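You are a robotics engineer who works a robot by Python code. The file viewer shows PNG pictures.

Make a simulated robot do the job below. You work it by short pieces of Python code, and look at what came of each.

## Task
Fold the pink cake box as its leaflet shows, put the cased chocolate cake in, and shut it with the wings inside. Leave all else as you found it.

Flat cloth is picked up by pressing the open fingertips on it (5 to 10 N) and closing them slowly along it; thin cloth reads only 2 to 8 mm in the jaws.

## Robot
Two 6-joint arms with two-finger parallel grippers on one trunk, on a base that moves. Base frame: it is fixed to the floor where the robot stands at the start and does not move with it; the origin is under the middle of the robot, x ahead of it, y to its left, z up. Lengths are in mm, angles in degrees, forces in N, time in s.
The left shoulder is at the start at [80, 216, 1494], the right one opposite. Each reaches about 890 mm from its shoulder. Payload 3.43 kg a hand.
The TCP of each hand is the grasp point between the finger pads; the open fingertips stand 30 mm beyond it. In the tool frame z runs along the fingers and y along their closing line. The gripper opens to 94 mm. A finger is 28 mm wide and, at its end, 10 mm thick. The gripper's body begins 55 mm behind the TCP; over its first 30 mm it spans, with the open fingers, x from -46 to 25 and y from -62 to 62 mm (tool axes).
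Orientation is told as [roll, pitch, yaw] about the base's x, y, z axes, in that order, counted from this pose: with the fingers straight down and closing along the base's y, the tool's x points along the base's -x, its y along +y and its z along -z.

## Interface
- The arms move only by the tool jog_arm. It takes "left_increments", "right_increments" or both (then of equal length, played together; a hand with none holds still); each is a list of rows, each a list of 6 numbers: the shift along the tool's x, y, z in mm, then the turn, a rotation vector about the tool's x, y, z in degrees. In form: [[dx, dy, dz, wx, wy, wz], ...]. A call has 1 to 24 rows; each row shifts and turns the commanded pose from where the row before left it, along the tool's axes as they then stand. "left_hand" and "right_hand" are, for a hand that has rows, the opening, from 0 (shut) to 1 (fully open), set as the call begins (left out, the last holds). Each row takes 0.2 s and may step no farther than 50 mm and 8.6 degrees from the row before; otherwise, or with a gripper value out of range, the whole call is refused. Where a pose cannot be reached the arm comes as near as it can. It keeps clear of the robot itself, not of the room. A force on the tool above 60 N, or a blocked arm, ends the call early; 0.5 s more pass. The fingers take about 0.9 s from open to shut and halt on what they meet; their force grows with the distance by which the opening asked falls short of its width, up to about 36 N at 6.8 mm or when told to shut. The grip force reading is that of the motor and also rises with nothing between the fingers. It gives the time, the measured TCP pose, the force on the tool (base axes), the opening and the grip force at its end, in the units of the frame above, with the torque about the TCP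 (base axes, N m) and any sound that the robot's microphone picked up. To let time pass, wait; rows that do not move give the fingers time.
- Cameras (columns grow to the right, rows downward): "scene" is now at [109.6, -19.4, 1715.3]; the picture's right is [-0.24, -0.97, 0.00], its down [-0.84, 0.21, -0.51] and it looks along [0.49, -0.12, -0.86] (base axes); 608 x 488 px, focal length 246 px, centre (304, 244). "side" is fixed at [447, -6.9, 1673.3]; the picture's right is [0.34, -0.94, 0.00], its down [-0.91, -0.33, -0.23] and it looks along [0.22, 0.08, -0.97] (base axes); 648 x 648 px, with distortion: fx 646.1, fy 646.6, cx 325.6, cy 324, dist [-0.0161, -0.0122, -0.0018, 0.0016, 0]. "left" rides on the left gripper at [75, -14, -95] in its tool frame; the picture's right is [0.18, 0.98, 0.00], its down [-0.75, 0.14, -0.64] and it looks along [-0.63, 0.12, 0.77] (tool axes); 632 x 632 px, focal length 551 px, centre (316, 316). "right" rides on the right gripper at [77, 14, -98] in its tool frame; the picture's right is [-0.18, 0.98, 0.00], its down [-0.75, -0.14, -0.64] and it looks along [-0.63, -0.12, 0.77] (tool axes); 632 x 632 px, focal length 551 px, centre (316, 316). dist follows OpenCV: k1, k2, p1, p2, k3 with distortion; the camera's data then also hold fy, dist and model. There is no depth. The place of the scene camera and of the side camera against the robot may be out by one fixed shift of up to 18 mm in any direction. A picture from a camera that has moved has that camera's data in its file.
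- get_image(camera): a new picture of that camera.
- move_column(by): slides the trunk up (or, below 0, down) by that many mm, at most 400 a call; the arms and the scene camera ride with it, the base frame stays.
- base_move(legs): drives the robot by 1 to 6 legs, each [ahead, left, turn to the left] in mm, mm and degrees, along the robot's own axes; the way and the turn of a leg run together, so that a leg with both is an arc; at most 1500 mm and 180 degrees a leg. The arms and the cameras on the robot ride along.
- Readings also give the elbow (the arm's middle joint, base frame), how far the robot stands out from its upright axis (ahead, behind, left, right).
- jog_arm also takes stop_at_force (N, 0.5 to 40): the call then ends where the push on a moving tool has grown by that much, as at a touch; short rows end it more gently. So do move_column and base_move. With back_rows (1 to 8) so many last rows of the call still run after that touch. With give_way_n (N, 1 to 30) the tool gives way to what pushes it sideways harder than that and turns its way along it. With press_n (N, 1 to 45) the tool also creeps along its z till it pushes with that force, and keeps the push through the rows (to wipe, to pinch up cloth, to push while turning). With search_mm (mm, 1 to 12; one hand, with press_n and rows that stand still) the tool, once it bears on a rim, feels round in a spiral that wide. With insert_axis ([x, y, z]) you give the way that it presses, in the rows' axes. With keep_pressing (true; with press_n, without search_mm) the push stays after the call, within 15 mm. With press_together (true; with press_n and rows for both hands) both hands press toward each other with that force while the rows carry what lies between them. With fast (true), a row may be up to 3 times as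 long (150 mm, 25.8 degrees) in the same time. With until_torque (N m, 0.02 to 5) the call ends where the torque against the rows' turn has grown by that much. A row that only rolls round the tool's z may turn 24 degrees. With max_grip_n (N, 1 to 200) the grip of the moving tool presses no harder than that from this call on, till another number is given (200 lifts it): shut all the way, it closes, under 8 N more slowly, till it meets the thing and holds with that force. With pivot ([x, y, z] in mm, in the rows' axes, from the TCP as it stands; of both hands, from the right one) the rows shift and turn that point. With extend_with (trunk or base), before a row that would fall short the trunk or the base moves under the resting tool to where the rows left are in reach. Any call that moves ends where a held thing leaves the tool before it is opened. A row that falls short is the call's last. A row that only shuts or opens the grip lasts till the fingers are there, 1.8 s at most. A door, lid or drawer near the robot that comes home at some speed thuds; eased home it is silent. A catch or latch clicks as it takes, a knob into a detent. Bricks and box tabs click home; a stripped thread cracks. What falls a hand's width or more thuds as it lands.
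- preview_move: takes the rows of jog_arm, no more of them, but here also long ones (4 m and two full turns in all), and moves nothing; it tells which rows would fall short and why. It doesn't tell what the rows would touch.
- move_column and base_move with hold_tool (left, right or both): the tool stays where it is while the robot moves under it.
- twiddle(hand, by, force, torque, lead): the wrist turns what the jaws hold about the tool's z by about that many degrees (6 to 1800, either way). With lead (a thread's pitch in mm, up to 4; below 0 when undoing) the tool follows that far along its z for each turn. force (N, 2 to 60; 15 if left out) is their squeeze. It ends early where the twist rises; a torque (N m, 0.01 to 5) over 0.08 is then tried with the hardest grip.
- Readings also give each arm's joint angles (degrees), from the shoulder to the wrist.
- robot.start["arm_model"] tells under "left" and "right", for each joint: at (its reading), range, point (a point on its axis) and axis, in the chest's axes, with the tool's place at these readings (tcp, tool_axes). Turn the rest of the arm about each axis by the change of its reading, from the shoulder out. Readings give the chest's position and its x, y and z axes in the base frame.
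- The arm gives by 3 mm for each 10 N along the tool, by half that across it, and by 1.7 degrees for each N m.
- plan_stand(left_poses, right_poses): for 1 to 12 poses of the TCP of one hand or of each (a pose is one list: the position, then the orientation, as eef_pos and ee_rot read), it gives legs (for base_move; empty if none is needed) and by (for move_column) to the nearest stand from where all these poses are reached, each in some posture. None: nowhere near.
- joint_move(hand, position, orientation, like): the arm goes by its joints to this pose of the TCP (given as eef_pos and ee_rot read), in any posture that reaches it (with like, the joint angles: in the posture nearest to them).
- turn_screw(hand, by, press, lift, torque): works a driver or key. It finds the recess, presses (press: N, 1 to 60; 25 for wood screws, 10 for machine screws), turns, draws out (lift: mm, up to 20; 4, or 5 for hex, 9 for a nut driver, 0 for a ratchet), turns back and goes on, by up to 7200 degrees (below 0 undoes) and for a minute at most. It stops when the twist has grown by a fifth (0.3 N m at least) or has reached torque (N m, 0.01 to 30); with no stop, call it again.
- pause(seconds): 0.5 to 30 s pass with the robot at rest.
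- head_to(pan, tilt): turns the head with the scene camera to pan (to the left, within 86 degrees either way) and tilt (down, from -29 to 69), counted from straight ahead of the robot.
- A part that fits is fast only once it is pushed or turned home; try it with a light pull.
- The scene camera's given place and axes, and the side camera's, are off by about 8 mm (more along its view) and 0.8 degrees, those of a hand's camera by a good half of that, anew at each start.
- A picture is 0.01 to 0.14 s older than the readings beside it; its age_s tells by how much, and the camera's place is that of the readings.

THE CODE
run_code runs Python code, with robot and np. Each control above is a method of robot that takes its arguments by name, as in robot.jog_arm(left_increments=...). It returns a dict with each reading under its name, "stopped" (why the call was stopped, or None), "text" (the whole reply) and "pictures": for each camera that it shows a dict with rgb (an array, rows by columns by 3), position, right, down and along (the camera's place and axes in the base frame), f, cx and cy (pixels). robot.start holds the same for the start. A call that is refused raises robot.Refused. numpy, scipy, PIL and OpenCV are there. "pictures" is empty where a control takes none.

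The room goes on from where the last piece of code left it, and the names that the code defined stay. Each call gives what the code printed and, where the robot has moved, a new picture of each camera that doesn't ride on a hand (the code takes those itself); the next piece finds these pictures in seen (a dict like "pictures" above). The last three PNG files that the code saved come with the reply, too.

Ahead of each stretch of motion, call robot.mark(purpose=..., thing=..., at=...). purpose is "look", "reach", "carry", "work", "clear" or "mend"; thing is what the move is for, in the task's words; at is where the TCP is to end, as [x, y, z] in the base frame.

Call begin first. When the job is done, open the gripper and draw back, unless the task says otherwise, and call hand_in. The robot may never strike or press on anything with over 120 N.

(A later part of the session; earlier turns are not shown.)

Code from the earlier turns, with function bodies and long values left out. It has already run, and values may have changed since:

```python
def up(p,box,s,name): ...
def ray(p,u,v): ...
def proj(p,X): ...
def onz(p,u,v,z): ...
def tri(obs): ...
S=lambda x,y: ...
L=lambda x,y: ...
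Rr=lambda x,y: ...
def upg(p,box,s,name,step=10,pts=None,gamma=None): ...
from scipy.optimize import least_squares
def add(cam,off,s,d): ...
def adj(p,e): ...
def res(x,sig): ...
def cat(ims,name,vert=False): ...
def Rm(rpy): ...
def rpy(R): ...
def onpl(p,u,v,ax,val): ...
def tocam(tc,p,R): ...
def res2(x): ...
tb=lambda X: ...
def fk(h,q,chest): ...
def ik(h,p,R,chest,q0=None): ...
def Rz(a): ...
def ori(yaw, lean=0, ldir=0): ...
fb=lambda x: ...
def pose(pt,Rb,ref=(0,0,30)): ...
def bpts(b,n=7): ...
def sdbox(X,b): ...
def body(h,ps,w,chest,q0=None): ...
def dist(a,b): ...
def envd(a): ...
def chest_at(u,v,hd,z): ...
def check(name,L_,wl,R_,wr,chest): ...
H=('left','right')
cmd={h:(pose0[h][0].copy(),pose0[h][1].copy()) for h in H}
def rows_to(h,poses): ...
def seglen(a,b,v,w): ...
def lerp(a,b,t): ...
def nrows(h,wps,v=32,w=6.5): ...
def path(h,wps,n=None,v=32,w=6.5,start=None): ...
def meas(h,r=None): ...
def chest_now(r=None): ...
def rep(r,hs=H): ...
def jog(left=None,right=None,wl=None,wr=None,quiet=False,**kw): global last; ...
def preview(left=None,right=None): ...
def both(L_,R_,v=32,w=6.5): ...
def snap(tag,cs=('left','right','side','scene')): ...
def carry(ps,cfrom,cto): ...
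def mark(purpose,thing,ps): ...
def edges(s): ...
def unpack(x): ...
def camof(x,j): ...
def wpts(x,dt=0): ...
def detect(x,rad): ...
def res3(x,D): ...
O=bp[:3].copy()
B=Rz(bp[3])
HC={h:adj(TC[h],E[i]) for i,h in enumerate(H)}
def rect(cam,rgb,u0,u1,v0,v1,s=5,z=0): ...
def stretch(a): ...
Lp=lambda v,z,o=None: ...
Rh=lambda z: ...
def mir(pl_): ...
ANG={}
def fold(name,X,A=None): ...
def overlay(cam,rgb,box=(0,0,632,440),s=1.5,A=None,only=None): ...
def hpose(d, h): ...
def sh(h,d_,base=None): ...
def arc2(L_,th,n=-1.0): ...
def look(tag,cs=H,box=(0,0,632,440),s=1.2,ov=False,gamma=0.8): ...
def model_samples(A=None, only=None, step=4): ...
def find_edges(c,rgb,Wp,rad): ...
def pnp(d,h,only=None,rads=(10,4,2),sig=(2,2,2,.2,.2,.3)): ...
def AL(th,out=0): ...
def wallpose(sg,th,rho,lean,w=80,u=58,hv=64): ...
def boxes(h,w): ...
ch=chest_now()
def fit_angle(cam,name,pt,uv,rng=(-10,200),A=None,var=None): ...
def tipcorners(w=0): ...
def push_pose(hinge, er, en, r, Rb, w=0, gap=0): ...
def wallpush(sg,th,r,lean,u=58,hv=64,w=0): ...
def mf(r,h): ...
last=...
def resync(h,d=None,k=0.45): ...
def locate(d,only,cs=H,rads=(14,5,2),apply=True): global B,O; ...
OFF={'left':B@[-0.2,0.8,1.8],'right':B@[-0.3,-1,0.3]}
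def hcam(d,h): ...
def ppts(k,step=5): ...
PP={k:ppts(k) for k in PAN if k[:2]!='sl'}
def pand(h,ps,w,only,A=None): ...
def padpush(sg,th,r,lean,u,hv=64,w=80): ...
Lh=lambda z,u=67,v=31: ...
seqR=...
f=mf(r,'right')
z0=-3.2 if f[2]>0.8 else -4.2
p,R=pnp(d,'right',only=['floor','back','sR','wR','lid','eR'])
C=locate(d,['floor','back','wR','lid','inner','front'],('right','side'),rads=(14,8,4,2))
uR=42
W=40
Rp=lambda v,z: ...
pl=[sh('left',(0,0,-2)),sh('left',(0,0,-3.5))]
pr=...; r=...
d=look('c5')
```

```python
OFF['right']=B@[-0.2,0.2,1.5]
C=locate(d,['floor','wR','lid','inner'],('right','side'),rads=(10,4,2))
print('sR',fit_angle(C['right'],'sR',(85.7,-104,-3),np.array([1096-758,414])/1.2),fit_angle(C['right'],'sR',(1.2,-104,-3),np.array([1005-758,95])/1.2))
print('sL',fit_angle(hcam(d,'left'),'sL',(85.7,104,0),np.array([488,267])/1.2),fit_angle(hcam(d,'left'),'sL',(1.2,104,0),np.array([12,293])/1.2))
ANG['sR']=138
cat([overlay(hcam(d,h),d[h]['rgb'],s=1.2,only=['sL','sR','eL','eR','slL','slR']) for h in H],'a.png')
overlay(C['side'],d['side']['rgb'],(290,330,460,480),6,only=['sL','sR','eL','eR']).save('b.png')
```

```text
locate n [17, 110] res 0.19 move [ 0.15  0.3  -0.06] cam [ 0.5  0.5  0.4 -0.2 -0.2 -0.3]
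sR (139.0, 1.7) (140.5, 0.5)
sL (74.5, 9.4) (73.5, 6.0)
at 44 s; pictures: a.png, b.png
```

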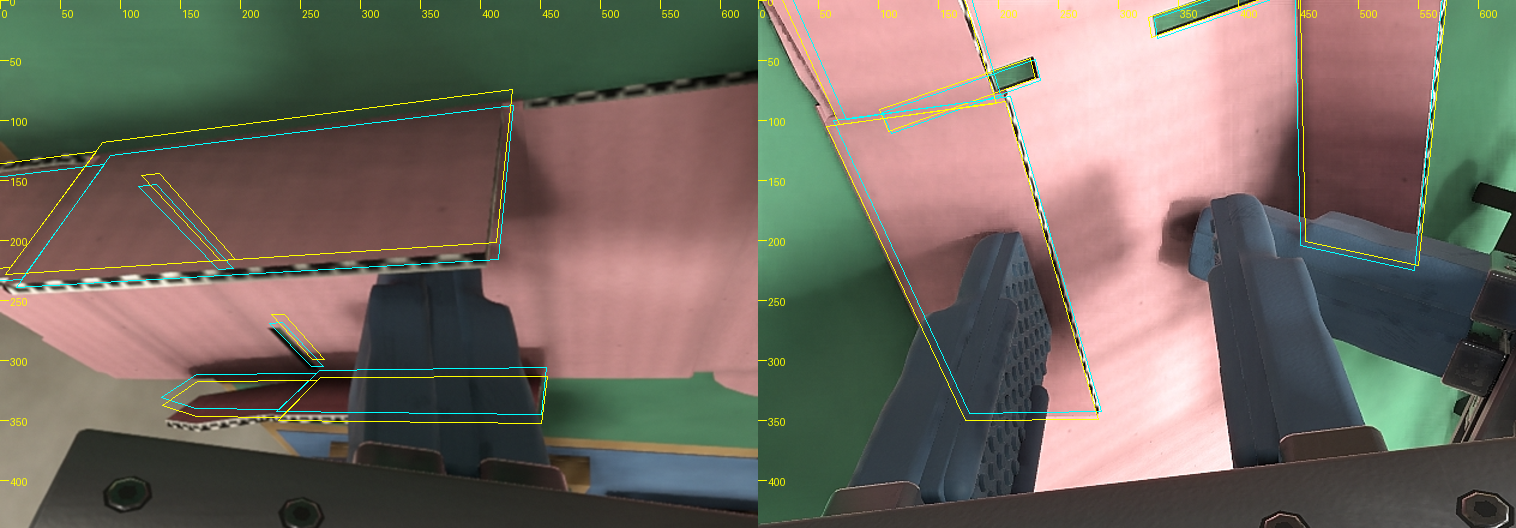

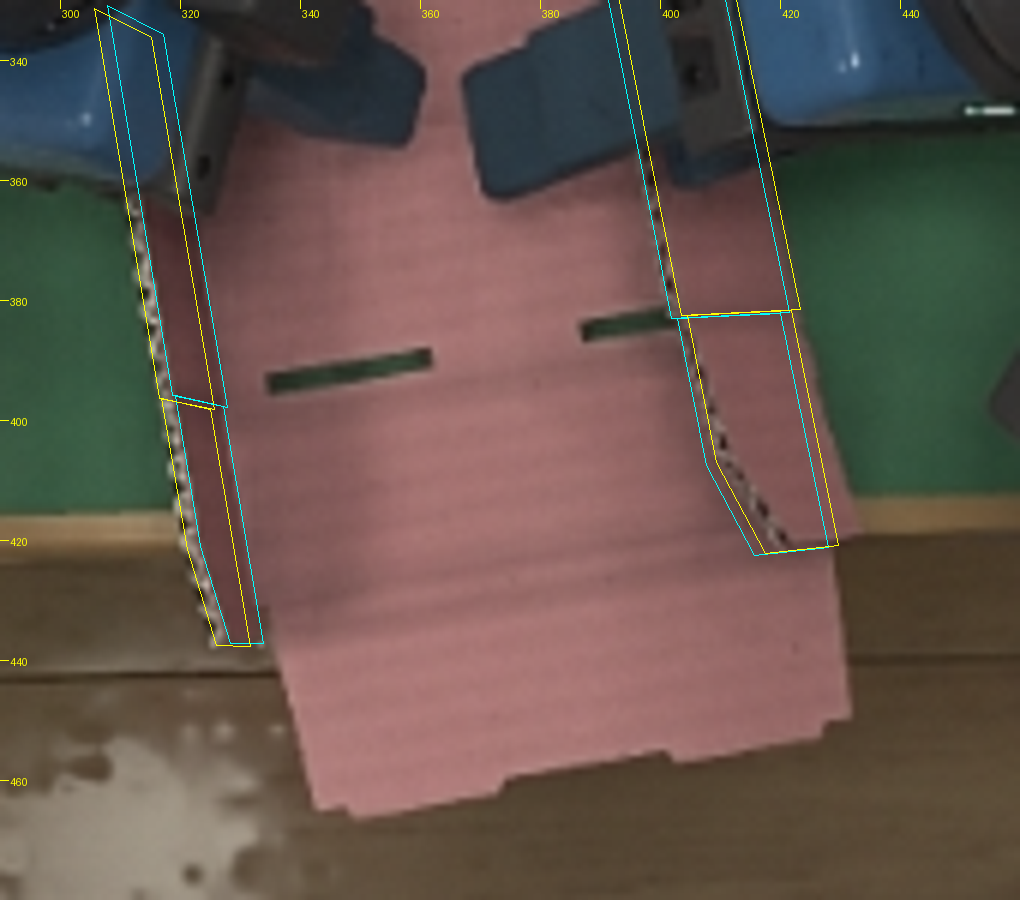

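```python
ANG.update(sL=73,sR=73)
def touch_pose(h,panel,A,pt,nrm,Rb,w=0,ref=(0,0,30),bx=None,gap=0):
    # slide the hand along -nrm from pt until the fingers just touch the panel's outer face
    X=fold(panel,PP[panel],A); bx=bx or boxes(h,w)[:4]; lo=60.
    f=lambda s_:min(sdbox((X-(pt-s_*nrm))@Rb+ref,b).min() for b in bx)-1.5-gap
    for _ in range(60):
        g=f(lo)
        if g<0.02 or lo<-30: break
        lo-=g
    return pose(pt-lo*nrm,Rb,ref)
def earpush(sg,phi,z,Rb,s_=36,wall=76):
    k='eL' if sg>0 else 'eR'; A={'sL':wall,'sR':wall,k:phi}
    pt=fold(k,[(1.2-s_,sg*82,-1.5)],A)[0]; pt[2]=z
    n=np.diff(fold(k,[(0,sg*80,-1),(0,sg*80,0)],A),axis=0)[0]; n[2]=0; n/=np.linalg.norm(n)
    return touch_pose('right',k,A,pt,n,Rb)
p1=[padpush(-1,th,33,ln,uR,w=W) for th,ln in((132,32),(114,29),(94,24),(74,18))]+[pose((30,-68,40),ori(0,12,-110)),pose((10,-80,46),ori(0,9,-145)),pose((-10,-88,44),ori(0,12,180))]
oE=ori(0,18,180)
p2=[pose((-24,-93,38),ori(0,15,180)),pose((-34,-95,26),oE),pose((-36,-92,18),oE)]+[earpush(-1,ph,z,oE) for ph,z in((0,17),(20,18),(42,20),(64,22),(86,23),(106,23),(120,23),(124,23))]
p3=[earpush(-1,ph,24,oE) for ph in(114,92)]+[pose((-48,0,22),ori(0,24,180)),pose((-70,36,20),ori(0,28,180)),pose((-76,72,19),ori(0,28,180)),pose((-60,94,19),ori(0,28,180))]
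p3+=[earpush(1,ph,z,ori(y,28,180)) for ph,z,y in((-8,19,0),(8,19,7),(26,20,15),(44,21,23),(62,22,31),(80,23,39),(97,23,47),(111,23,54),(121,23,60),(124,23,62))]
Lnow=meas('left')
def scan(ps,w,pan=(),A=None,h='right',other=None,wo=0,every=1):
    oh='left' if h=='right' else 'right'; b=body(oh,other or meas(oh),wo,ch); q=last[h+'_joint angles']
    for i,x in enumerate(ps):
        if i%every and i!=len(ps)-1: continue
        a=body(h,x,w,ch,q); q=a['q']
        print(i,tb(x[0]+30*x[1][:,2]).round(),'gap',round(dist(a,b)),envd(a),'m',round(a['mar']),'e',round(a['e']),pand(h,x,w,pan,A))
scan(p1,W,['sR','eR']); scan(p2,0,['sR','front']); scan(p3,0,['eL','front'])
```

```text
0 [ 42. -26.  35.] gap 25 ('posts', 21) m 22 e 0 {'sR': 4, 'eR': 25}
1 [ 42. -35.  39.] gap 32 ('posts', 21) m 19 e 0 {'sR': 5, 'eR': 26}
2 [ 42. -45.  40.] gap 39 ('posts', 20) m 17 e 0 {'sR': -2, 'eR': 25}
3 [ 42. -56.  36.] gap 44 ('posts', 22) m 16 e 0 {'sR': -1, 'eR': 25}
4 [ 30. -68.  40.] gap 58 ('posts', 23) m 16 e 0 {'sR': 10, 'eR': 18}
5 [ 10. -80.  46.] gap 76 ('posts', 23) m 16 e 0 {'sR': 17, 'eR': 17}
6 [-10. -88.  44.] gap 88 ('posts', 24) m 19 e 0 {'sR': 10, 'eR': 7}
0 [-24. -93.  38.] gap 102 ('posts', 19) m 23 e 0 {'sR': 13, 'front': 38}
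1 [-34. -95.  26.] gap 111 ('posts', 20) m 29 e 0 {'sR': 23, 'front': 28}
2 [-36. -92.  18.] gap 110 ('posts', 24) m 31 e 0 {'sR': 24, 'front': 21}
3 [-35. -85.  17.] gap 104 ('posts', 30) m 30 e 0 {'sR': 21, 'front': 15}
4 [-39. -73.  18.] gap 100 ('posts', 42) m 30 e 0 {'sR': 25, 'front': 15}
5 [-38. -58.  20.] gap 92 ('posts', 56) m 29 e 0 {'sR': 24, 'front': 16}
6 [-30. -44.  22.] gap 79 ('posts', 68) m 28 e 0 {'sR': 23, 'front': 17}
7 [-17. -35.  23.] gap 64 ('posts', 78) m 28 e 0 {'sR': 26, 'front': 18}
8 [ -5. -30.  23.] gap 51 ('posts', 82) m 28 e 0 {'sR': 28, 'front': 18}
9 [  5. -30.  23.] gap 42 ('posts', 82) m 28 e 0 {'sR': 28, 'front': 18}
10 [  7. -30.  23.] gap 40 ('posts', 82) m 28 e 0 {'sR': 27, 'front': 18}
0 [  1. -30.  24.] gap 46 ('posts', 83) m 28 e 0 {'eL': 84, 'front': 19}
1 [-13. -33.  24.] gap 60 ('posts', 80) m 28 e 0 {'eL': 88, 'front': 19}
2 [-48.  -0.  22.] gap 81 ('posts', 117) m 32 e 0 {'eL': 56, 'front': 21}
3 [-70.  36.  20.] gap 55 ('posts', 161) m 32 e 0 {'eL': 25, 'front': 29}
4 [-76.  72.  19.] gap 19 ('bar1', 164) m 30 e 0 {'eL': 11, 'front': 32}
5 [-60.  94.  19.] gap -4 ('bar1', 139) m 31 e 0 {'eL': 10, 'front': 30}
6 [-32.  89.  19.] gap -1 ('bar1', 118) m 33 e 0 {'eL': 3, 'front': 18}
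7 [-37.  79.  19.] gap 9 ('bar1', 128) m 33 e 0 {'eL': -6, 'front': 13}
8 [-38.  66.  20.] gap 22 ('bar1', 136) m 33 e 0 {'eL': -6, 'front': 14}
9 [-35.  55.  21.] gap 33 ('bar1', 143) m 33 e 0 {'eL': 2, 'front': 14}
10 [-30.  45.  22.] gap 44 ('bar1', 147) m 34 e 0 {'eL': 10, 'front': 13}
11 [-20.  37.  23.] gap 51 ('posts', 146) m 34 e 0 {'eL': 17, 'front': 14}
12 [-11.  32.  23.] gap 43 ('posts', 141) m 35 e 0 {'eL': 20, 'front': 14}
13 [-2. 30. 23.] gap 35 ('posts', 138) m 35 e 0 {'eL': 22, 'front': 15}
14 [ 6. 30. 23.] gap 29 ('posts', 124) m 36 e 0 {'eL': 21, 'front': 15}
15 [ 8. 31. 23.] gap 28 ('posts', 120) m 36 e 0 {'eL': 21, 'front': 15}
at 44 s; pictures: none, as the robot has not moved
```

```python
mark('reach','right ear of the pink cake box',p1[-1])
r=jog(None,p1,quiet=True); d0=snap('d0')
mark('work','right ear of the pink cake box',p2[-1])
r=jog(None,p2,wr=0); d=look('d1')
p3=[earpush(-1,ph,24,oE) for ph in(114,92)]+[pose((-48,0,22),ori(5,21,195)),pose((-72,36,20),ori(10,25,207)),pose((-80,74,19),ori(15,28,215)),pose((-66,104,19),ori(20,30,220)),pose((-40,112,19),ori(25,30,220))]
p3+=[earpush(1,ph,z,ori(y,30,az),s_=s_) for ph,z,y,az,s_ in((-6,19,30,220,28),(8,19,35,218,28),(26,20,40,215,30),(44,21,46,211,32),(62,22,52,206,34),(80,23,58,201,36),(97,23,64,196,36),(111,23,70,191,36),(121,23,75,187,36),(124,23,78,185,36))]
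scan(p3,0,['eL','front'])
```

```text
left tip [62.  20.1  5.4] meas-cmd [ 0.5  0.9 11.8] [-0.3 -0.1 -0.4] F [-3.7  1.3 26.9] T [-0.03  0.17 -0.01] w 0.0 g 18.6
right tip [  8.  -31.   21.9] meas-cmd [ 0.8 -0.9 -1.1] [0.2 0.  0.1] F [-0.4 -0.2 -0.4] T [ 0.01 -0.    0.  ] w 0.0 g 25.8
  t 49.4 stopped None ["right joints allow a turn about the tool's z of: [140.0, -200.0]"]
0 [  1. -30.  24.] gap 48 ('posts', 83) m 28 e 0 {'eL': 84, 'front': 19}
1 [-13. -33.  24.] gap 61 ('posts', 80) m 28 e 0 {'eL': 88, 'front': 19}
2 [-48.  -0.  22.] gap 82 ('posts', 109) m 33 e 0 {'eL': 57, 'front': 20}
3 [-72.  36.  20.] gap 82 ('posts', 143) m 34 e 0 {'eL': 24, 'front': 27}
4 [-80.  74.  19.] gap 61 ('bar1', 168) m 36 e 0 {'eL': 13, 'front': 31}
5 [-66. 104.  19.] gap 41 ('bar1', 143) m 40 e 0 {'eL': 22, 'front': 38}
6 [-40. 112.  19.] gap 32 ('bar1', 116) m 44 e 0 {'eL': 14, 'front': 34}
7 [-23. 105.  19.] gap 36 ('bar1', 105) m 45 e 0 {'eL': 2, 'front': 27}
8 [-30.  89.  19.] gap 49 ('bar1', 120) m 42 e 0 {'eL': -5, 'front': 14}
9 [-34.  72.  20.] gap 57 ('bar1', 134) m 40 e 0 {'eL': -6, 'front': 12}
10 [-31.  56.  21.] gap 60 ('posts', 137) m 39 e 0 {'eL': 0, 'front': 12}
11 [-26.  45.  22.] gap 60 ('posts', 132) m 38 e 0 {'eL': 8, 'front': 13}
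12 [-18.  36.  23.] gap 55 ('posts', 128) m 39 e 0 {'eL': 16, 'front': 14}
13 [-8. 32. 23.] gap 45 ('posts', 116) m 40 e 0 {'eL': 20, 'front': 14}
14 [ 0. 31. 23.] gap 38 ('posts', 105) m 41 e 0 {'eL': 21, 'front': 14}
15 [ 7. 31. 23.] gap 33 ('posts', 99) m 40 e 0 {'eL': 21, 'front': 15}
16 [ 8. 31. 23.] gap 32 ('posts', 97) m 40 e 0 {'eL': 21, 'front': 15}
at 49 s; pictures: scene, side, a.png
```

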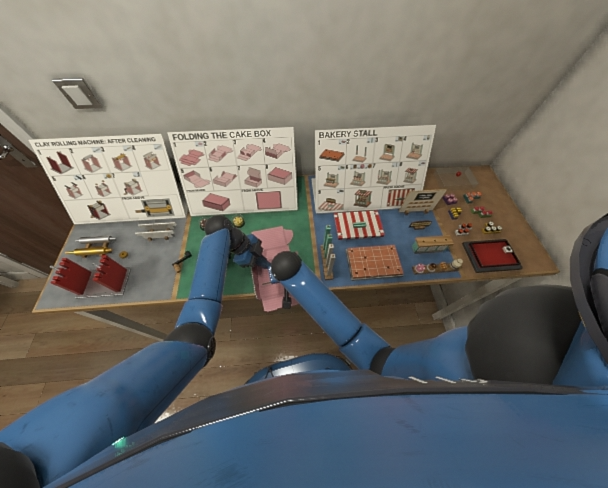

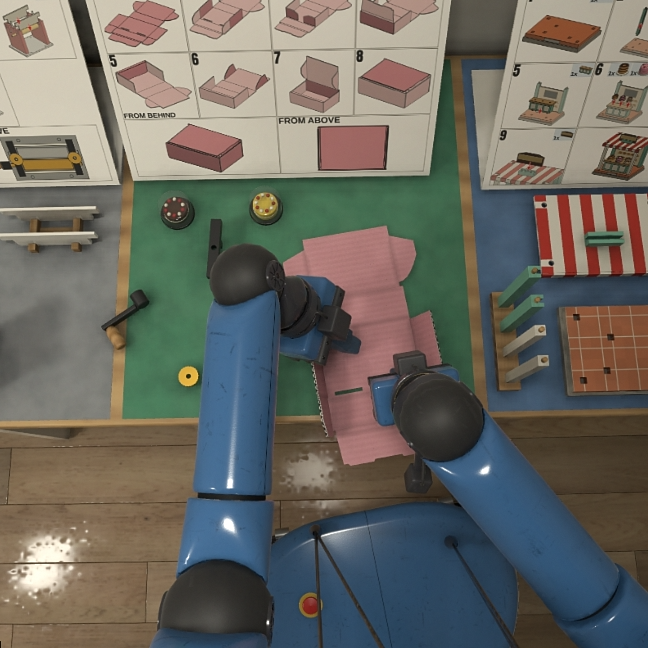

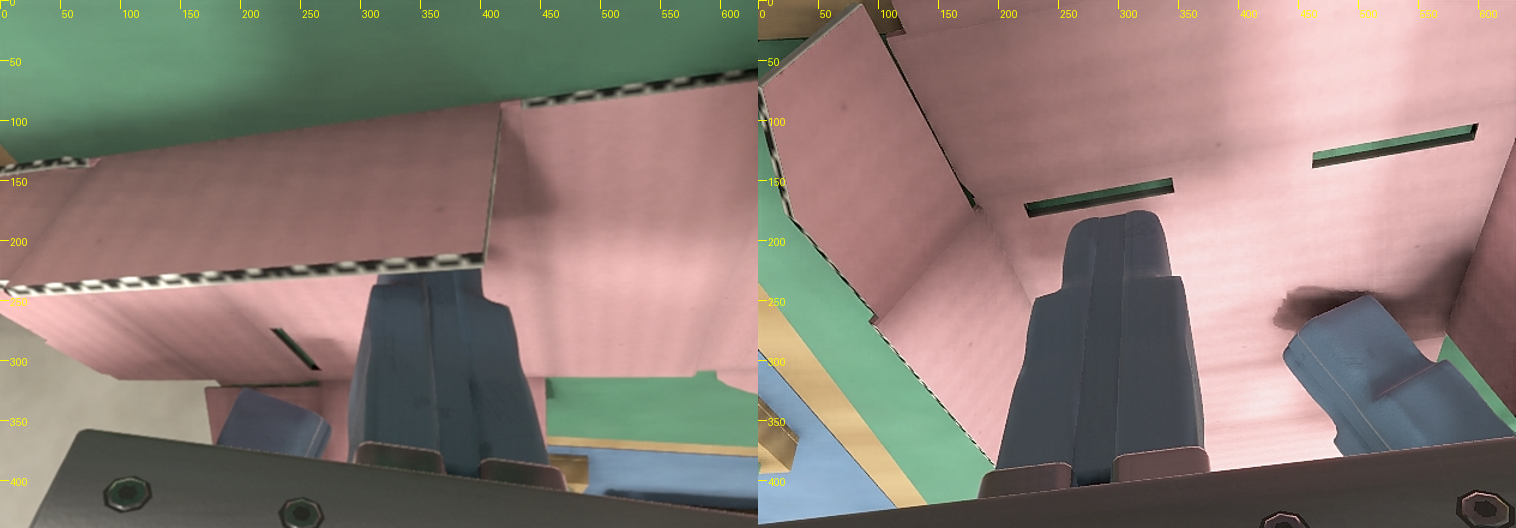

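```python
C=locate(d,['floor','wR','lid','back'],('right','side'),rads=(10,4,2))
a=fit_angle(C['right'],'sR',(1.2,-104,0),np.array([871-758,323])/1.2); print('sR',a); ANG['sR']=a[0]
print('eR',fit_angle(C['right'],'eR',(-50.6,-67.2,0),np.array([862-758,4])/1.2,rng=(-20,140)))
Lp_=pnp(d,'left',only=['floor','back','wR','inner'],rads=(12,5,2)); print(tb(Lp_[0]+Lp_[1]@[14,0,30]))
for a in (90,95,100,105): print(a,pand('left',Lp_,0,['sL'],{'sL':a}))
cat([overlay(C['right'],d['right']['rgb'],s=1.2,only=['sL','sR','eL','eR','slL','slR']),overlay(hcam(d0,'right'),d0['right']['rgb'],s=1.2,only=['sL','sR','eL','eR','slL','slR'])],'a.png')
oE=ori(0,6,180)
p2=[pose((-10,-32,20),ori(0,16,180)),pose((-45,-36,14),ori(0,13,180)),pose((-72,-52,9),ori(0,10,180)),pose((-75,-78,6),ori(0,7,180)),pose((-64,-88,4.5),oE)]
p2+=[earpush(-1,ph,4.5,ori(y,6,180),s_=s_,wall=88) for ph,s_,y in((-4,55,0),(8,55,0),(22,54,0),(40,52,0),(60,46,0),(80,39,-4),(98,36,-9),(112,37,-13),(122,38,-16),(126,38,-17))]
scan(p2,0,['eR','front','inner'])
```

```text
locate n [42, 78] res 0.21 move [ 1.24 -0.68  0.46] cam [-0.7 -0.1 -0.7  0.3  0.  -0.1]
sR (52.0, 0.2)
eR (-1.5, 1.3)
left pnp n 43 res 0.57 shift [-0.26  0.74  0.95] [-0.22 -0.31  0.55]
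[65.86 32.4  -0.23]
90 {'sL': 2}
95 {'sL': -1}
100 {'sL': -3}
105 {'sL': -5}
0 [-10. -32.  20.] gap 54 ('posts', 80) m 26 e 0 {'eR': 26, 'front': 15, 'inner': 29}
1 [-45. -36.  14.] gap 79 ('posts', 76) m 24 e 0 {'eR': 21, 'front': 13, 'inner': 10}
2 [-72. -52.   9.] gap 106 ('posts', 68) m 22 e 0 {'eR': 10, 'front': 18, 'inner': 6}
3 [-75. -78.   6.] gap 121 ('posts', 46) m 21 e 0 {'eR': 9, 'front': 19, 'inner': 9}
4 [-64. -88.   4.] gap 116 ('posts', 31) m 20 e 0 {'eR': -1, 'front': 14, 'inner': 17}
5 [-53. -85.   4.] gap 105 ('posts', 28) m 20 e 0 {'eR': -6, 'front': 9, 'inner': 13}
6 [-56. -75.   4.] gap 102 ('posts', 39) m 20 e 0 {'eR': -6, 'front': 5, 'inner': 5}
7 [-55. -60.   4.] gap 93 ('posts', 53) m 19 e 0 {'eR': -2, 'front': 5, 'inner': 2}
8 [-50. -45.   4.] gap 79 ('posts', 67) m 19 e 0 {'eR': 10, 'front': 4, 'inner': 2}
9 [-37. -34.   4.] gap 63 ('posts', 78) m 19 e 0 {'eR': 21, 'front': 3, 'inner': 2}
10 [-22. -29.   4.] gap 48 ('posts', 81) m 19 e 0 {'eR': 25, 'front': 2, 'inner': 12}
11 [ -9. -27.   4.] gap 33 ('posts', 84) m 20 e 0 {'eR': 26, 'front': 2, 'inner': 24}
12 [ -0. -24.   4.] gap 23 ('posts', 86) m 20 e 0 {'eR': 29, 'front': 2, 'inner': 32}
13 [  6. -23.   4.] gap 18 ('posts', 87) m 20 e 0 {'eR': 31, 'front': 2, 'inner': 38}
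14 [  9. -23.   4.] gap 18 ('posts', 87) m 20 e 0 {'eR': 32, 'front': 2, 'inner': 41}
at 49 s; pictures: a.png
```

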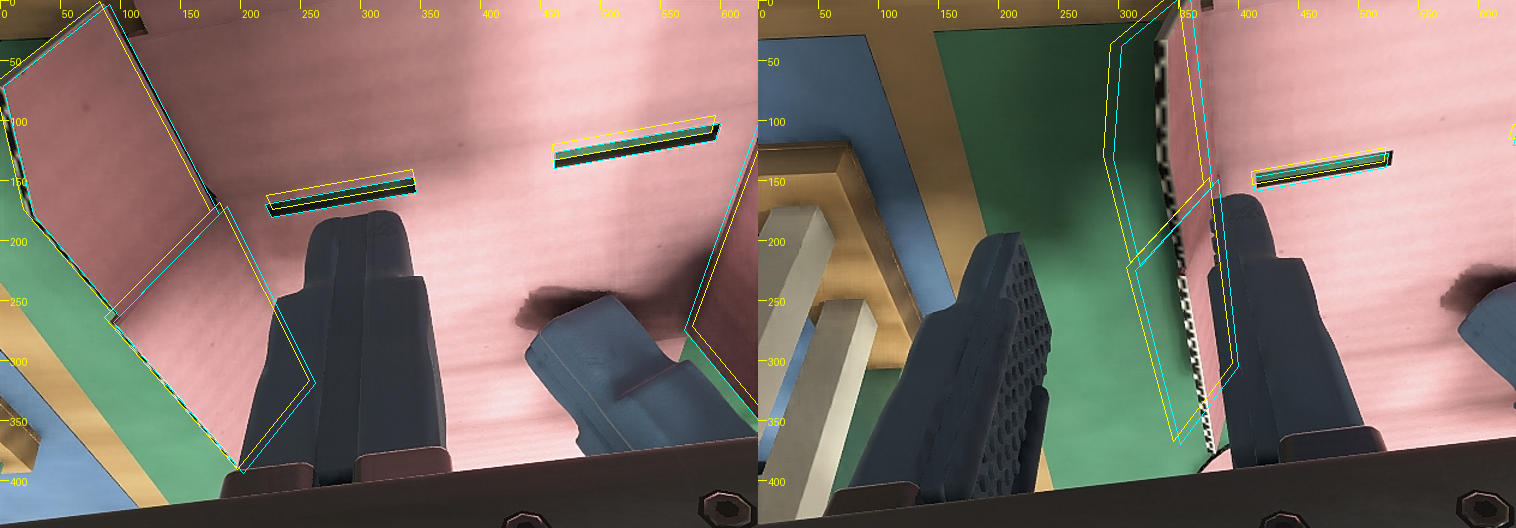

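```python
ANG.update(sR=52,eR=0)
pr=[pose((16,-38,34),ori(0,13,180)),pose((28,-62,45),ori(0,7,180)),pose((40,-90,44),ori(0,2,180)),pose((45,-103,37),ori(0,0)),pose((45,-104,26),ori(0,0)),pose((45,-101,21),ori(0,0))]
pr+=[pose((45,-94,25),ori(0,5,-90)),pose((45,-83,28),ori(0,11,-90))]+[wallpush(-1,th,31,ln,42) for th,ln in((90,16),(108,20),(124,22),(136,22),(142,22),(142,22),(142,22))]
scan(pr[:13],0,['sR','eR'],every=1)
pb=[wallpush(-1,th,30,ln,u_) for th,ln,u_ in((130,21,42),(108,17,42),(88,11,42))]+[pose((36,-88,26),ori(0,5,-100)),pose((10,-93,20),ori(0,3,-150))]
mark('mend','right side wall of the pink cake box',pr[-1])
r=jog(None,pr+pb); d=look('d2')
```

```text
0 [ 16. -38.  34.] gap 35 ('posts', 74) m 21 e 0 {'sR': 30, 'eR': 30}
1 [ 28. -62.  45.] gap 50 ('posts', 52) m 14 e 0 {'sR': 19, 'eR': 23}
2 [ 40. -90.  44.] gap 64 ('posts', 28) m 10 e 0 {'sR': 11, 'eR': 27}
3 [  45. -103.   37.] gap 72 ('posts', 16) m 10 e 0 {'sR': 6, 'eR': 30}
4 [  45. -104.   26.] gap 71 ('posts', 15) m 12 e 0 {'sR': 4, 'eR': 29}
5 [  45. -101.   21.] gap 67 ('posts', 18) m 13 e 0 {'sR': 1, 'eR': 29}
6 [ 45. -94.  25.] gap 69 ('posts', 14) m 13 e 0 {'sR': -6, 'eR': 28}
7 [ 45. -83.  28.] gap 69 ('posts', 11) m 14 e 0 {'sR': -6, 'eR': 28}
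8 [ 42. -75.  29.] gap 71 ('posts', 6) m 15 e 0 {'sR': -1, 'eR': 25}
9 [ 42. -64.  31.] gap 63 ('posts', 10) m 17 e 0 {'sR': 9, 'eR': 27}
10 [ 42. -53.  28.] gap 52 ('posts', 16) m 18 e 0 {'sR': 16, 'eR': 30}
11 [ 42. -46.  24.] gap 44 ('posts', 23) m 19 e 0 {'sR': 19, 'eR': 32}
12 [ 42. -42.  21.] gap 40 ('posts', 26) m 20 e 0 {'sR': 20, 'eR': 33}
left tip [61.1 20.3  5.4] meas-cmd [ 0.7  0.9 11.8] [-0.3 -0.1 -0.4] F [-5.6  0.8 28.2] T [-0.02  0.19 -0.02] w 0.0 g 19.1
right tip [  9.7 -93.5  20.8] meas-cmd [-0.3 -0.5  0.8] [-0.  -0.1  0.2] F [-0.1 -0.4  0.4] T [-0.01 -0.03  0.  ] w 0.0 g 25.4
  t 54.0 stopped None ["right joints allow a turn about the tool's z of: [150.0, -180.0]"]
at 54 s; pictures: scene, side, a.png
```

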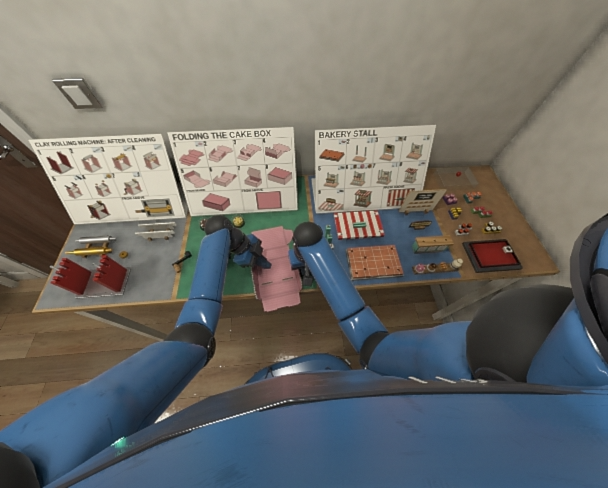

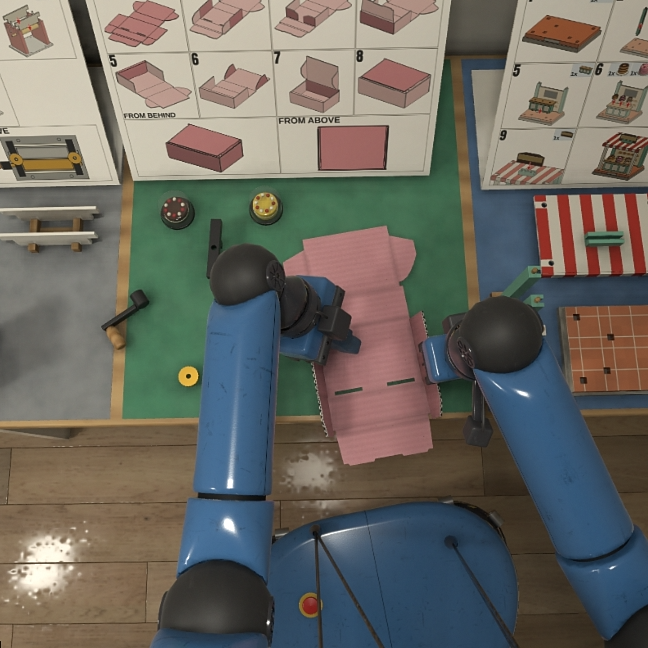

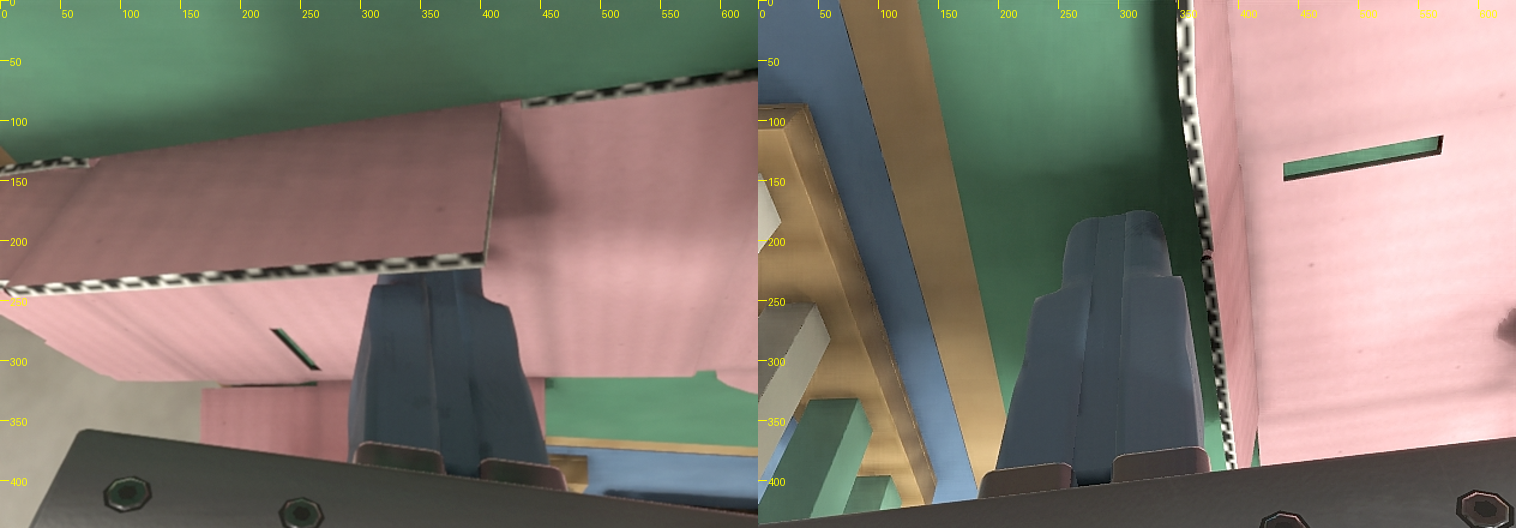

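```python
print('sR',fit_angle(hcam(d,'right'),'sR',(1.2,-104,-1.5),np.array([1206-758,260])/1.2)); ANG['sR']=72
p2=[pose((-10,-93,15),ori(0,4,-170)),pose((-38,-92,7),oE)]+[earpush(-1,ph,4.5,ori(y,6,180),s_=s_,wall=88) for ph,s_,y in((-6,53,0),(6,55,0),(20,54,0),(40,52,0),(60,46,0),(80,39,-4),(98,36,-9),(112,37,-13),(122,38,-16),(126,38,-17))]
mark('work','right ear of the pink cake box',p2[-1])
r=jog(None,p2); d=look('d3')
```

```text
sR (73.5, 0.7)
left tip [61.3 20.3  5.4] meas-cmd [ 0.8  0.9 11.8] [-0.2 -0.2 -0.4] F [-4.   0.6 26.2] T [-0.04  0.16 -0.03] w 0.0 g 19.0
right tip [  8.  -22.9   2.8] meas-cmd [-1.1  0.6 -1.7] [-0.1  0.1  0.1] F [-0.7  0.5 -0.2] T [-0.01  0.03 -0.01] w 0.0 g 25.1
  t 56.6 stopped None ["right joints allow a turn about the tool's z of: [120.0, -210.0]"]
at 57 s; pictures: scene, side, a.png
```

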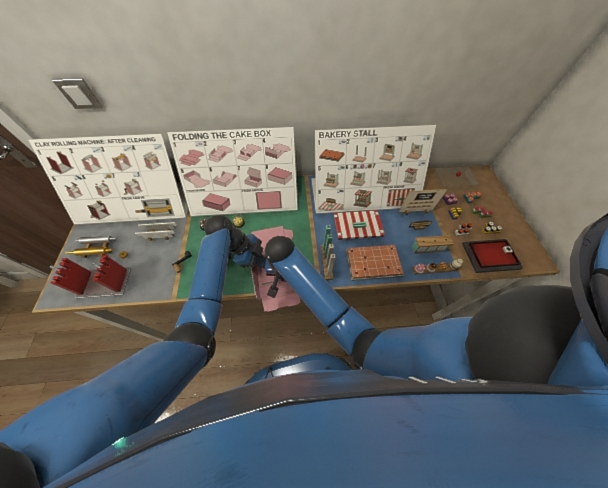

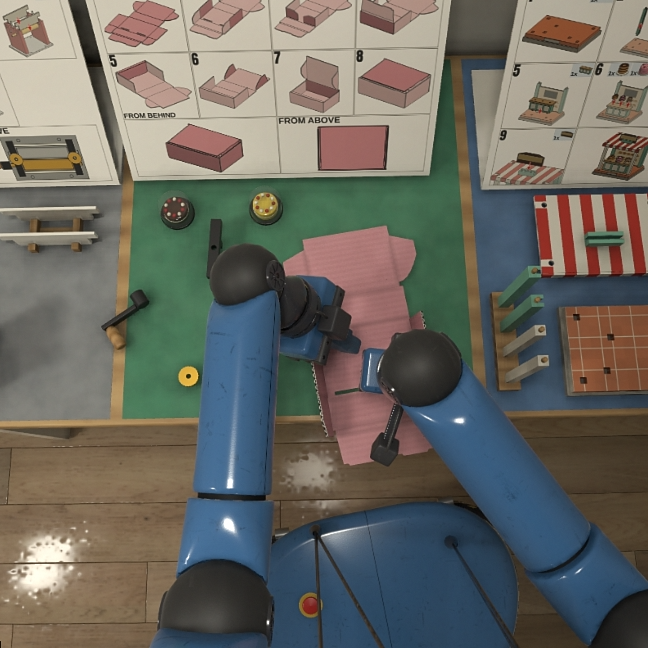

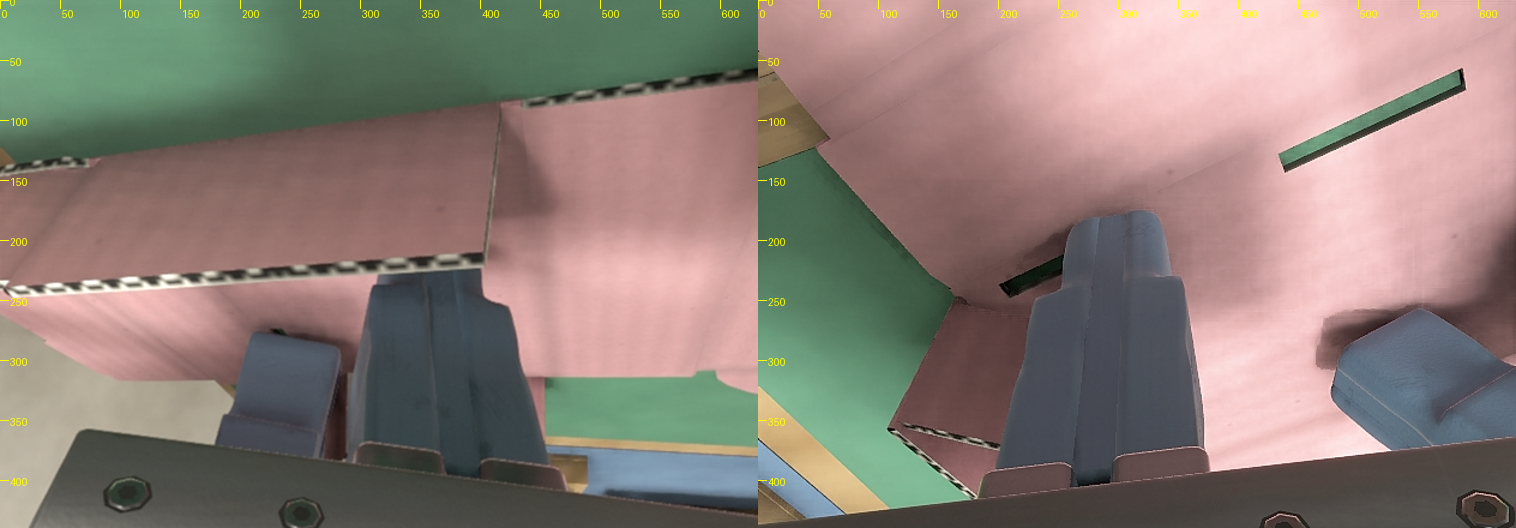

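```python
oE2=ori(5,13,238)
p3=[pose((0,-23,5),ori(-14,7,185)),pose((-18,-17,6),ori(-10,8,195)),pose((-44,10,7),ori(-5,10,210)),pose((-70,46,7),ori(0,12,225)),pose((-77,82,6),oE2),pose((-68,98,6),oE2)]
p3+=[earpush(1,ph,5.5,ori(y,ln,az),s_=s_,wall=wl_) for ph,s_,y,ln,az,wl_ in((-5,54,5,13,238,80),(6,55,5,13,238,92),(20,54,9,12,232,92),(40,51,16,12,222,92),(60,46,23,12,210,90),(80,39,30,12,200,88),(98,37,37,12,190,88),(112,37,44,12,185,88),(122,37,50,13,182,88),(126,37,53,13,180,88))]
scan(p3,0,['eL','front','inner'])
print(np.abs(np.array(rows_to('right',p3))).max(0))
```

```text
0 [  0. -23.   5.] gap 24 ('posts', 85) m 21 e 0 {'eL': 68, 'front': 2, 'inner': 32}
1 [-18. -17.   6.] gap 41 ('posts', 86) m 22 e 0 {'eL': 68, 'front': 3, 'inner': 15}
2 [-44.  10.   7.] gap 53 ('posts', 108) m 24 e 0 {'eL': 43, 'front': 5, 'inner': 4}
3 [-70.  46.   7.] gap 63 ('posts', 142) m 26 e 0 {'eL': 11, 'front': 14, 'inner': 3}
4 [-77.  82.   6.] gap 42 ('bar1', 159) m 27 e 0 {'eL': 11, 'front': 20, 'inner': 12}
5 [-68.  98.   6.] gap 29 ('bar1', 144) m 28 e 0 {'eL': 8, 'front': 25, 'inner': 27}
6 [-51.  94.   5.] gap 30 ('bar1', 130) m 28 e 0 {'eL': 0, 'front': 18, 'inner': 21}
7 [-56.  78.   5.] gap 41 ('bar1', 143) m 27 e 0 {'eL': -6, 'front': 6, 'inner': 7}
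8 [-57.  65.   5.] gap 47 ('bar1', 152) m 26 e 0 {'eL': -6, 'front': 5, 'inner': 1}
9 [-48.  43.   5.] gap 47 ('posts', 140) m 27 e 0 {'eL': 9, 'front': 4, 'inner': 1}
10 [-37.  33.   5.] gap 41 ('posts', 130) m 27 e 0 {'eL': 17, 'front': 2, 'inner': 2}
11 [-24.  29.   5.] gap 31 ('posts', 126) m 26 e 0 {'eL': 19, 'front': 2, 'inner': 8}
12 [-11.  26.   5.] gap 22 ('posts', 126) m 26 e 0 {'eL': 22, 'front': 1, 'inner': 20}
13 [-1. 24.  5.] gap 15 ('posts', 129) m 25 e 0 {'eL': 23, 'front': 1, 'inner': 30}
14 [ 6. 24.  5.] gap 10 ('posts', 119) m 26 e 0 {'eL': 23, 'front': 1, 'inner': 37}
15 [ 9. 24.  5.] gap 7 ('posts', 114) m 26 e 0 {'eL': 23, 'front': 1, 'inner': 40}
[30.23 34.21  5.28  3.46  1.47  7.26]
at 57 s; pictures: none, as the robot has not moved
```

```python
p3=p3[:10]+[earpush(1,ph,z,ori(y,ln,az),s_=s_,wall=wl_) for ph,s_,y,ln,az,wl_,z in ((60,46,23,13,212,90,6),(80,39,30,15,203,88,6.5),(98,37,37,18,195,88,7.5),(112,37,44,21,190,88,8.5),(122,37,51,23,186,88,9),(126,37,55,24,185,88,9))]
gap=min(dist(body('right',q,0,ch),body('left',meas('left'),0,ch)) for q in p3[-4:]); print(gap)
if gap>14:
    mark('work','left ear of the pink cake box',p3[-1])
    r=jog(None,p3); d=look('d4')
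```

```text
21.769901226173697
left tip [61.4 20.3  5.4] meas-cmd [ 1.   0.9 11.8] [-0.2 -0.2 -0.4] F [-3.1  1.2 27.1] T [-0.04  0.13 -0.01] w 0.0 g 18.5
right tip [11.2 25.3  9.7] meas-cmd [ 1.  -0.2  0.7] [-0.   0.1 -0. ] F [-1.6  0.5 -0.6] T [0.01 0.02 0.04] w 0.0 g 25.4
  t 60.1 stopped None ["right joints allow a turn about the tool's z of: [180.0, -150.0]"]
at 60 s; pictures: scene, side, a.png
```

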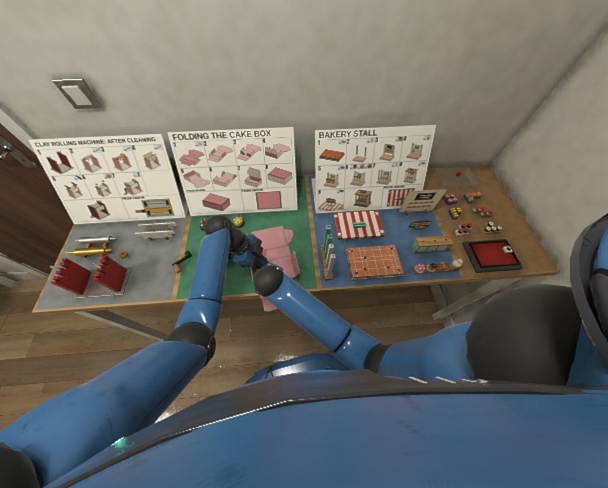

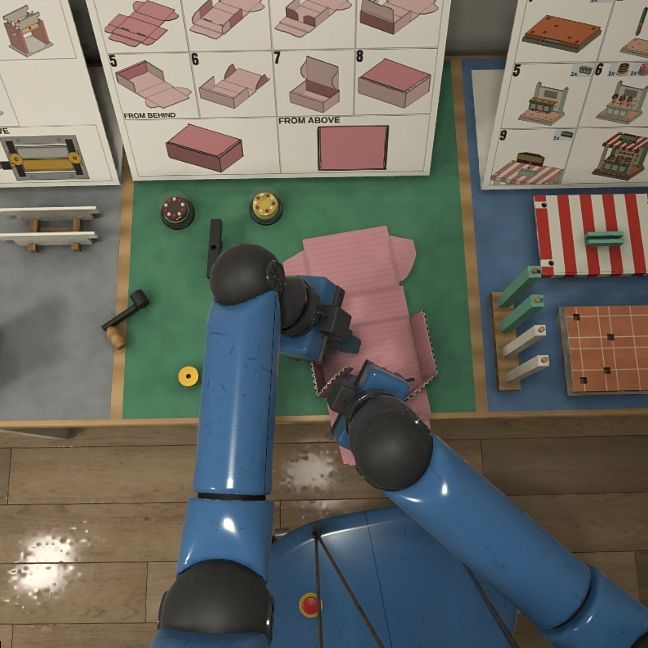

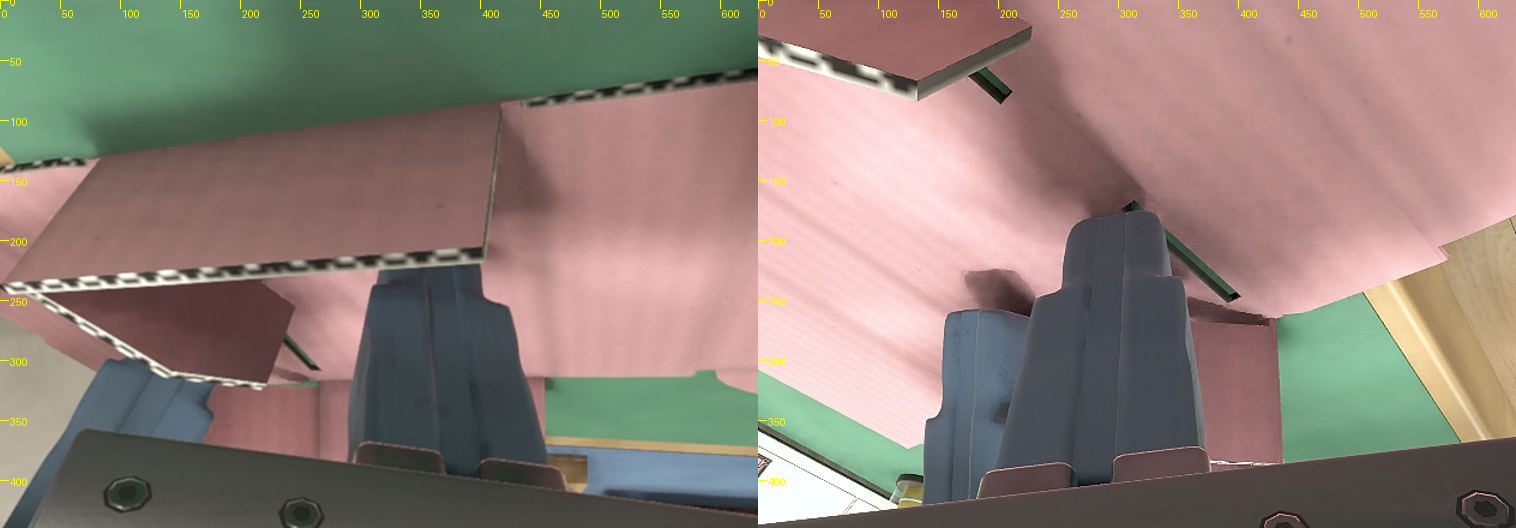

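```python
def fit_angles(cam,obs_,vars_,A=None):
    A=dict(ANG if A is None else A)
    def f(x):
        A.update(zip(vars_,x)); return np.concatenate([proj(c_ or cam,fold(k,[pt],A)@B.T+O)[0]-uv for k,pt,uv,c_ in [(*o,None)[:4] for o in obs_]])
    s=least_squares(f,[A.get(k,0) for k in vars_]); print(dict(zip(vars_,s.x.round(1))),'res',s.fun.round(1)); return dict(zip(vars_,s.x))
RP=lambda x,y:np.array([x-758,y])/1.2; LP=lambda x,y:np.array([x,y])/1.2
ANG.update(eR=62,eL=120)
a=fit_angles(hcam(d,'right'),[('eR',(-50.6,-67.2,-1.5),RP(1031,32)),('eR',(-50.6,-92.2,-1.5),RP(918,90))],['sR','eR']); ANG.update(a)
cL=tocam(HC['left'],*Lp_)
a=fit_angles(cL,[('eL',(-50.6,67.2,0),LP(294,307)),('eL',(-50.6,92.2,0),LP(265,385)),('sL',(85.7,104,0),LP(485,263))],['sL','eL'])
# free curl of the front flap under a normal push at r from the third crease
def chain(c1,c2,c3,r):
    e=lambda a:np.array([-np.cos(np.radians(a)),np.sin(np.radians(a))])
    C2=np.array([-2,-1.5])+40.7*e(c1); C3=C2+6.3*e(c1+c2); return C2,C3,C3+r*e(c1+c2+c3)
for c1 in (20,40,60,75,85,90):
    for ratio in (0.25,1):
        c2=c3=0
        for _ in range(30):
            l3=31; l2=31+6.3*np.cos(np.radians(c3)); l1=l2+40.7*np.cos(np.radians(c2+c3)); c2=0.5*c2+0.5*ratio*c1*l2/l1; c3=0.5*c3+0.5*ratio*c1*l3/l1
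        print(c1,ratio,round(c2),round(c3),[q.round() for q in chain(c1,c2,c3,31)])
```

```text
{'sR': np.float64(70.8), 'eR': np.float64(63.0)} res [ 0.8  1.8  0.2 -1.4]
{'sL': np.float64(70.7), 'eL': np.float64(123.8)} res [ 1.   0.2  0.6  1.9  9.7 -1.1]
20 0.25 2 2 [array([-40.,  12.]), array([-46.,  15.]), array([-74.,  28.])]
20 1 10 8 [array([-40.,  12.]), array([-46.,  16.]), array([-70.,  35.])]
40 0.25 5 4 [array([-33.,  25.]), array([-38.,  29.]), array([-58.,  52.])]
40 1 22 18 [array([-33.,  25.]), array([-36.,  30.]), array([-42.,  61.])]
60 0.25 7 6 [array([-22.,  34.]), array([-25.,  40.]), array([-34.,  69.])]
60 1 -68 -60 [array([-22.,  34.]), array([-29.,  33.]), array([-40.,   4.])]
75 0.25 9 8 [array([-13.,  38.]), array([-13.,  44.]), array([-12.,  75.])]
75 1 -253 -271 [array([-13.,  38.]), array([-6., 38.]), array([-7.,  7.])]
85 0.25 10 9 [array([-6., 39.]), array([-5., 45.]), array([ 3., 75.])]
85 1 96 113 [array([-6., 39.]), array([ 1., 39.]), array([-12.,  11.])]
90 0.25 11 9 [array([-2., 39.]), array([-1., 45.]), array([10., 74.])]
90 1 99 87 [array([-2., 39.]), array([ 4., 38.]), array([1., 7.])]
at 60 s; pictures: none, as the robot has not moved
```

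```python
ANG.update(eL=63,sL=72,sR=72)
vF=-20; WF=40
def frontpose(c1,c2,c3,lam,ov=12,w=None,v=None):
    w=WF if w is None else w; v=vF if v is None else v
    g=np.radians(c1+c2+c3); l=np.radians(lam); en=np.array([np.sin(g),np.cos(g)]); Rb=ori(90,lam,180)
    if c1+c2+c3<90-lam: q=chain(c1,c2,c3,41.1)[2]-1.5*en+ov*np.array([np.sin(l),-np.cos(l)]); ref=(0,-w/2-10,30.5)
    elif c1+c2+c3<180-lam: q=chain(c1,c2,c3,41.1-ov)[2]-1.5*en; ref=(0,-w/2-10,30.5)
    else: q=chain(c1,c2,c3,41.1-ov-10)[2]-1.5*en; ref=(0,-w/2,30.5)
    return pose((q[0],v,q[1]),Rb,ref)
p4=[pose((2,24,9),ori(58,25,184)),pose((-20,19,10),ori(65,27,183)),pose((-50,10,13),ori(72,29,182)),pose((-82,-2,14),ori(79,31,181)),pose((-108,-12,10),ori(85,33,180))]
oF=ori(90,35,180); fo=lambda u,z:pose((u,vF,z),oF,(0,-WF/2-10,30.5))
p5=[fo(-101,12),fo(-99,-2),fo(-91,-12)]+[frontpose(*q) for q in((0,0,0,35),(9,2,2,35),(22,4,3,35),(36,4,3,35),(50,4,3,35),(63,4,3,35),(75,4,3,35),(84,4,3,35))]
p6=[frontpose(*q) for q in((89,14,7,34,11),(89.5,32,9,32,9),(89.5,52,10,29,7),(89.5,70,11,25,5),(89.5,84,12,21,4))]
p7=[frontpose(*q) for q in((89.5,90,20,16,4),(89.5,92,32,10,4),(89.5,92,44,4,4))]+[pose((1.2,vF,18),ori(90))]
scan(p4,0,['eR','front','inner']); scan(p5+p6+p7,WF,['inner','sR'])
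print(np.abs(np.array(rows_to('right',p4+p5+p6+p7))).max(0))
pv=preview(None,(p4+p5+p6+p7)[1:])
```

```text
0 [ 2. 24.  9.] gap 28 ('posts', 117) m 37 e 0 {'eR': 32, 'front': 2, 'inner': 31}
1 [-20.  19.  10.] gap 53 ('posts', 119) m 38 e 0 {'eR': 22, 'front': 2, 'inner': 15}
2 [-50.  10.  13.] gap 82 ('posts', 129) m 38 e 0 {'eR': 25, 'front': 13, 'inner': 5}
3 [-82.  -2.  14.] gap 98 ('posts', 138) m 34 e 0 {'eR': 51, 'front': 34, 'inner': 8}
4 [-108.  -12.   10.] gap 110 ('rack', 147) m 32 e 0 {'eR': 76, 'front': 56, 'inner': 17}
0 [-126.  -20.   -5.] gap 128 ('rack', 141) m 34 e 0 {'inner': 15, 'sR': 105}
1 [-124.  -20.  -19.] gap 131 ('rack', 140) m 37 e 0 {'inner': 7, 'sR': 103}
2 [-116.  -20.  -29.] gap 133 ('rack', 137) m 39 e 0 {'inner': 5, 'sR': 96}
3 [-108.  -20.  -30.] gap 132 ('rack', 134) m 40 e 0 {'inner': -1, 'sR': 89}
4 [-107.  -20.  -13.] gap 126 ('rack', 133) m 37 e 0 {'inner': -2, 'sR': 87}
5 [-100.  -20.    8.] gap 119 ('rack', 131) m 33 e 0 {'inner': 19, 'sR': 83}
6 [-89. -20.  27.] gap 114 ('rack', 130) m 30 e 0 {'inner': 20, 'sR': 76}
7 [-74. -20.  42.] gap 104 ('posts', 120) m 29 e 0 {'inner': 25, 'sR': 67}
8 [-59. -20.  51.] gap 91 ('posts', 107) m 28 e 0 {'inner': 33, 'sR': 61}
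9 [-44. -20.  56.] gap 81 ('posts', 93) m 28 e 0 {'inner': 38, 'sR': 57}
10 [-32. -20.  58.] gap 71 ('posts', 82) m 29 e 0 {'inner': 40, 'sR': 54}
11 [-18. -20.  58.] gap 61 ('posts', 68) m 31 e 0 {'inner': 41, 'sR': 51}
12 [ -5. -20.  54.] gap 51 ('posts', 55) m 32 e 0 {'inner': 42, 'sR': 47}
13 [  5. -20.  47.] gap 44 ('posts', 45) m 35 e 0 {'inner': 42, 'sR': 41}
14 [ 11. -20.  39.] gap 37 ('posts', 39) m 32 e 0 {'inner': 41, 'sR': 38}
15 [ 12. -20.  32.] gap 33 ('posts', 38) m 29 e 0 {'inner': 39, 'sR': 36}
16 [ 11. -20.  27.] gap 29 ('posts', 38) m 25 e 0 {'inner': 35, 'sR': 35}
17 [  8. -20.  22.] gap 26 ('posts', 38) m 20 e 0 {'inner': 31, 'sR': 35}
18 [  4. -20.  20.] gap 23 ('posts', 38) m 16 e 0 {'inner': 28, 'sR': 34}
19 [  1. -20.  18.] gap 22 ('posts', 38) m 13 e 0 {'inner': 26, 'sR': 33}
[19.85 23.53 16.56  6.    0.69  7.13]
PREVIEW ["right hand would fall short: row 5, 6 (row 5: the arm would meet the robot's body; short by 4.0 mm and 1.0 degrees; another posture of the arm reaches the last pose; with extend_with the robot looks for a place from which the rows are in reach)"]
at 60 s; pictures: scene, side
```

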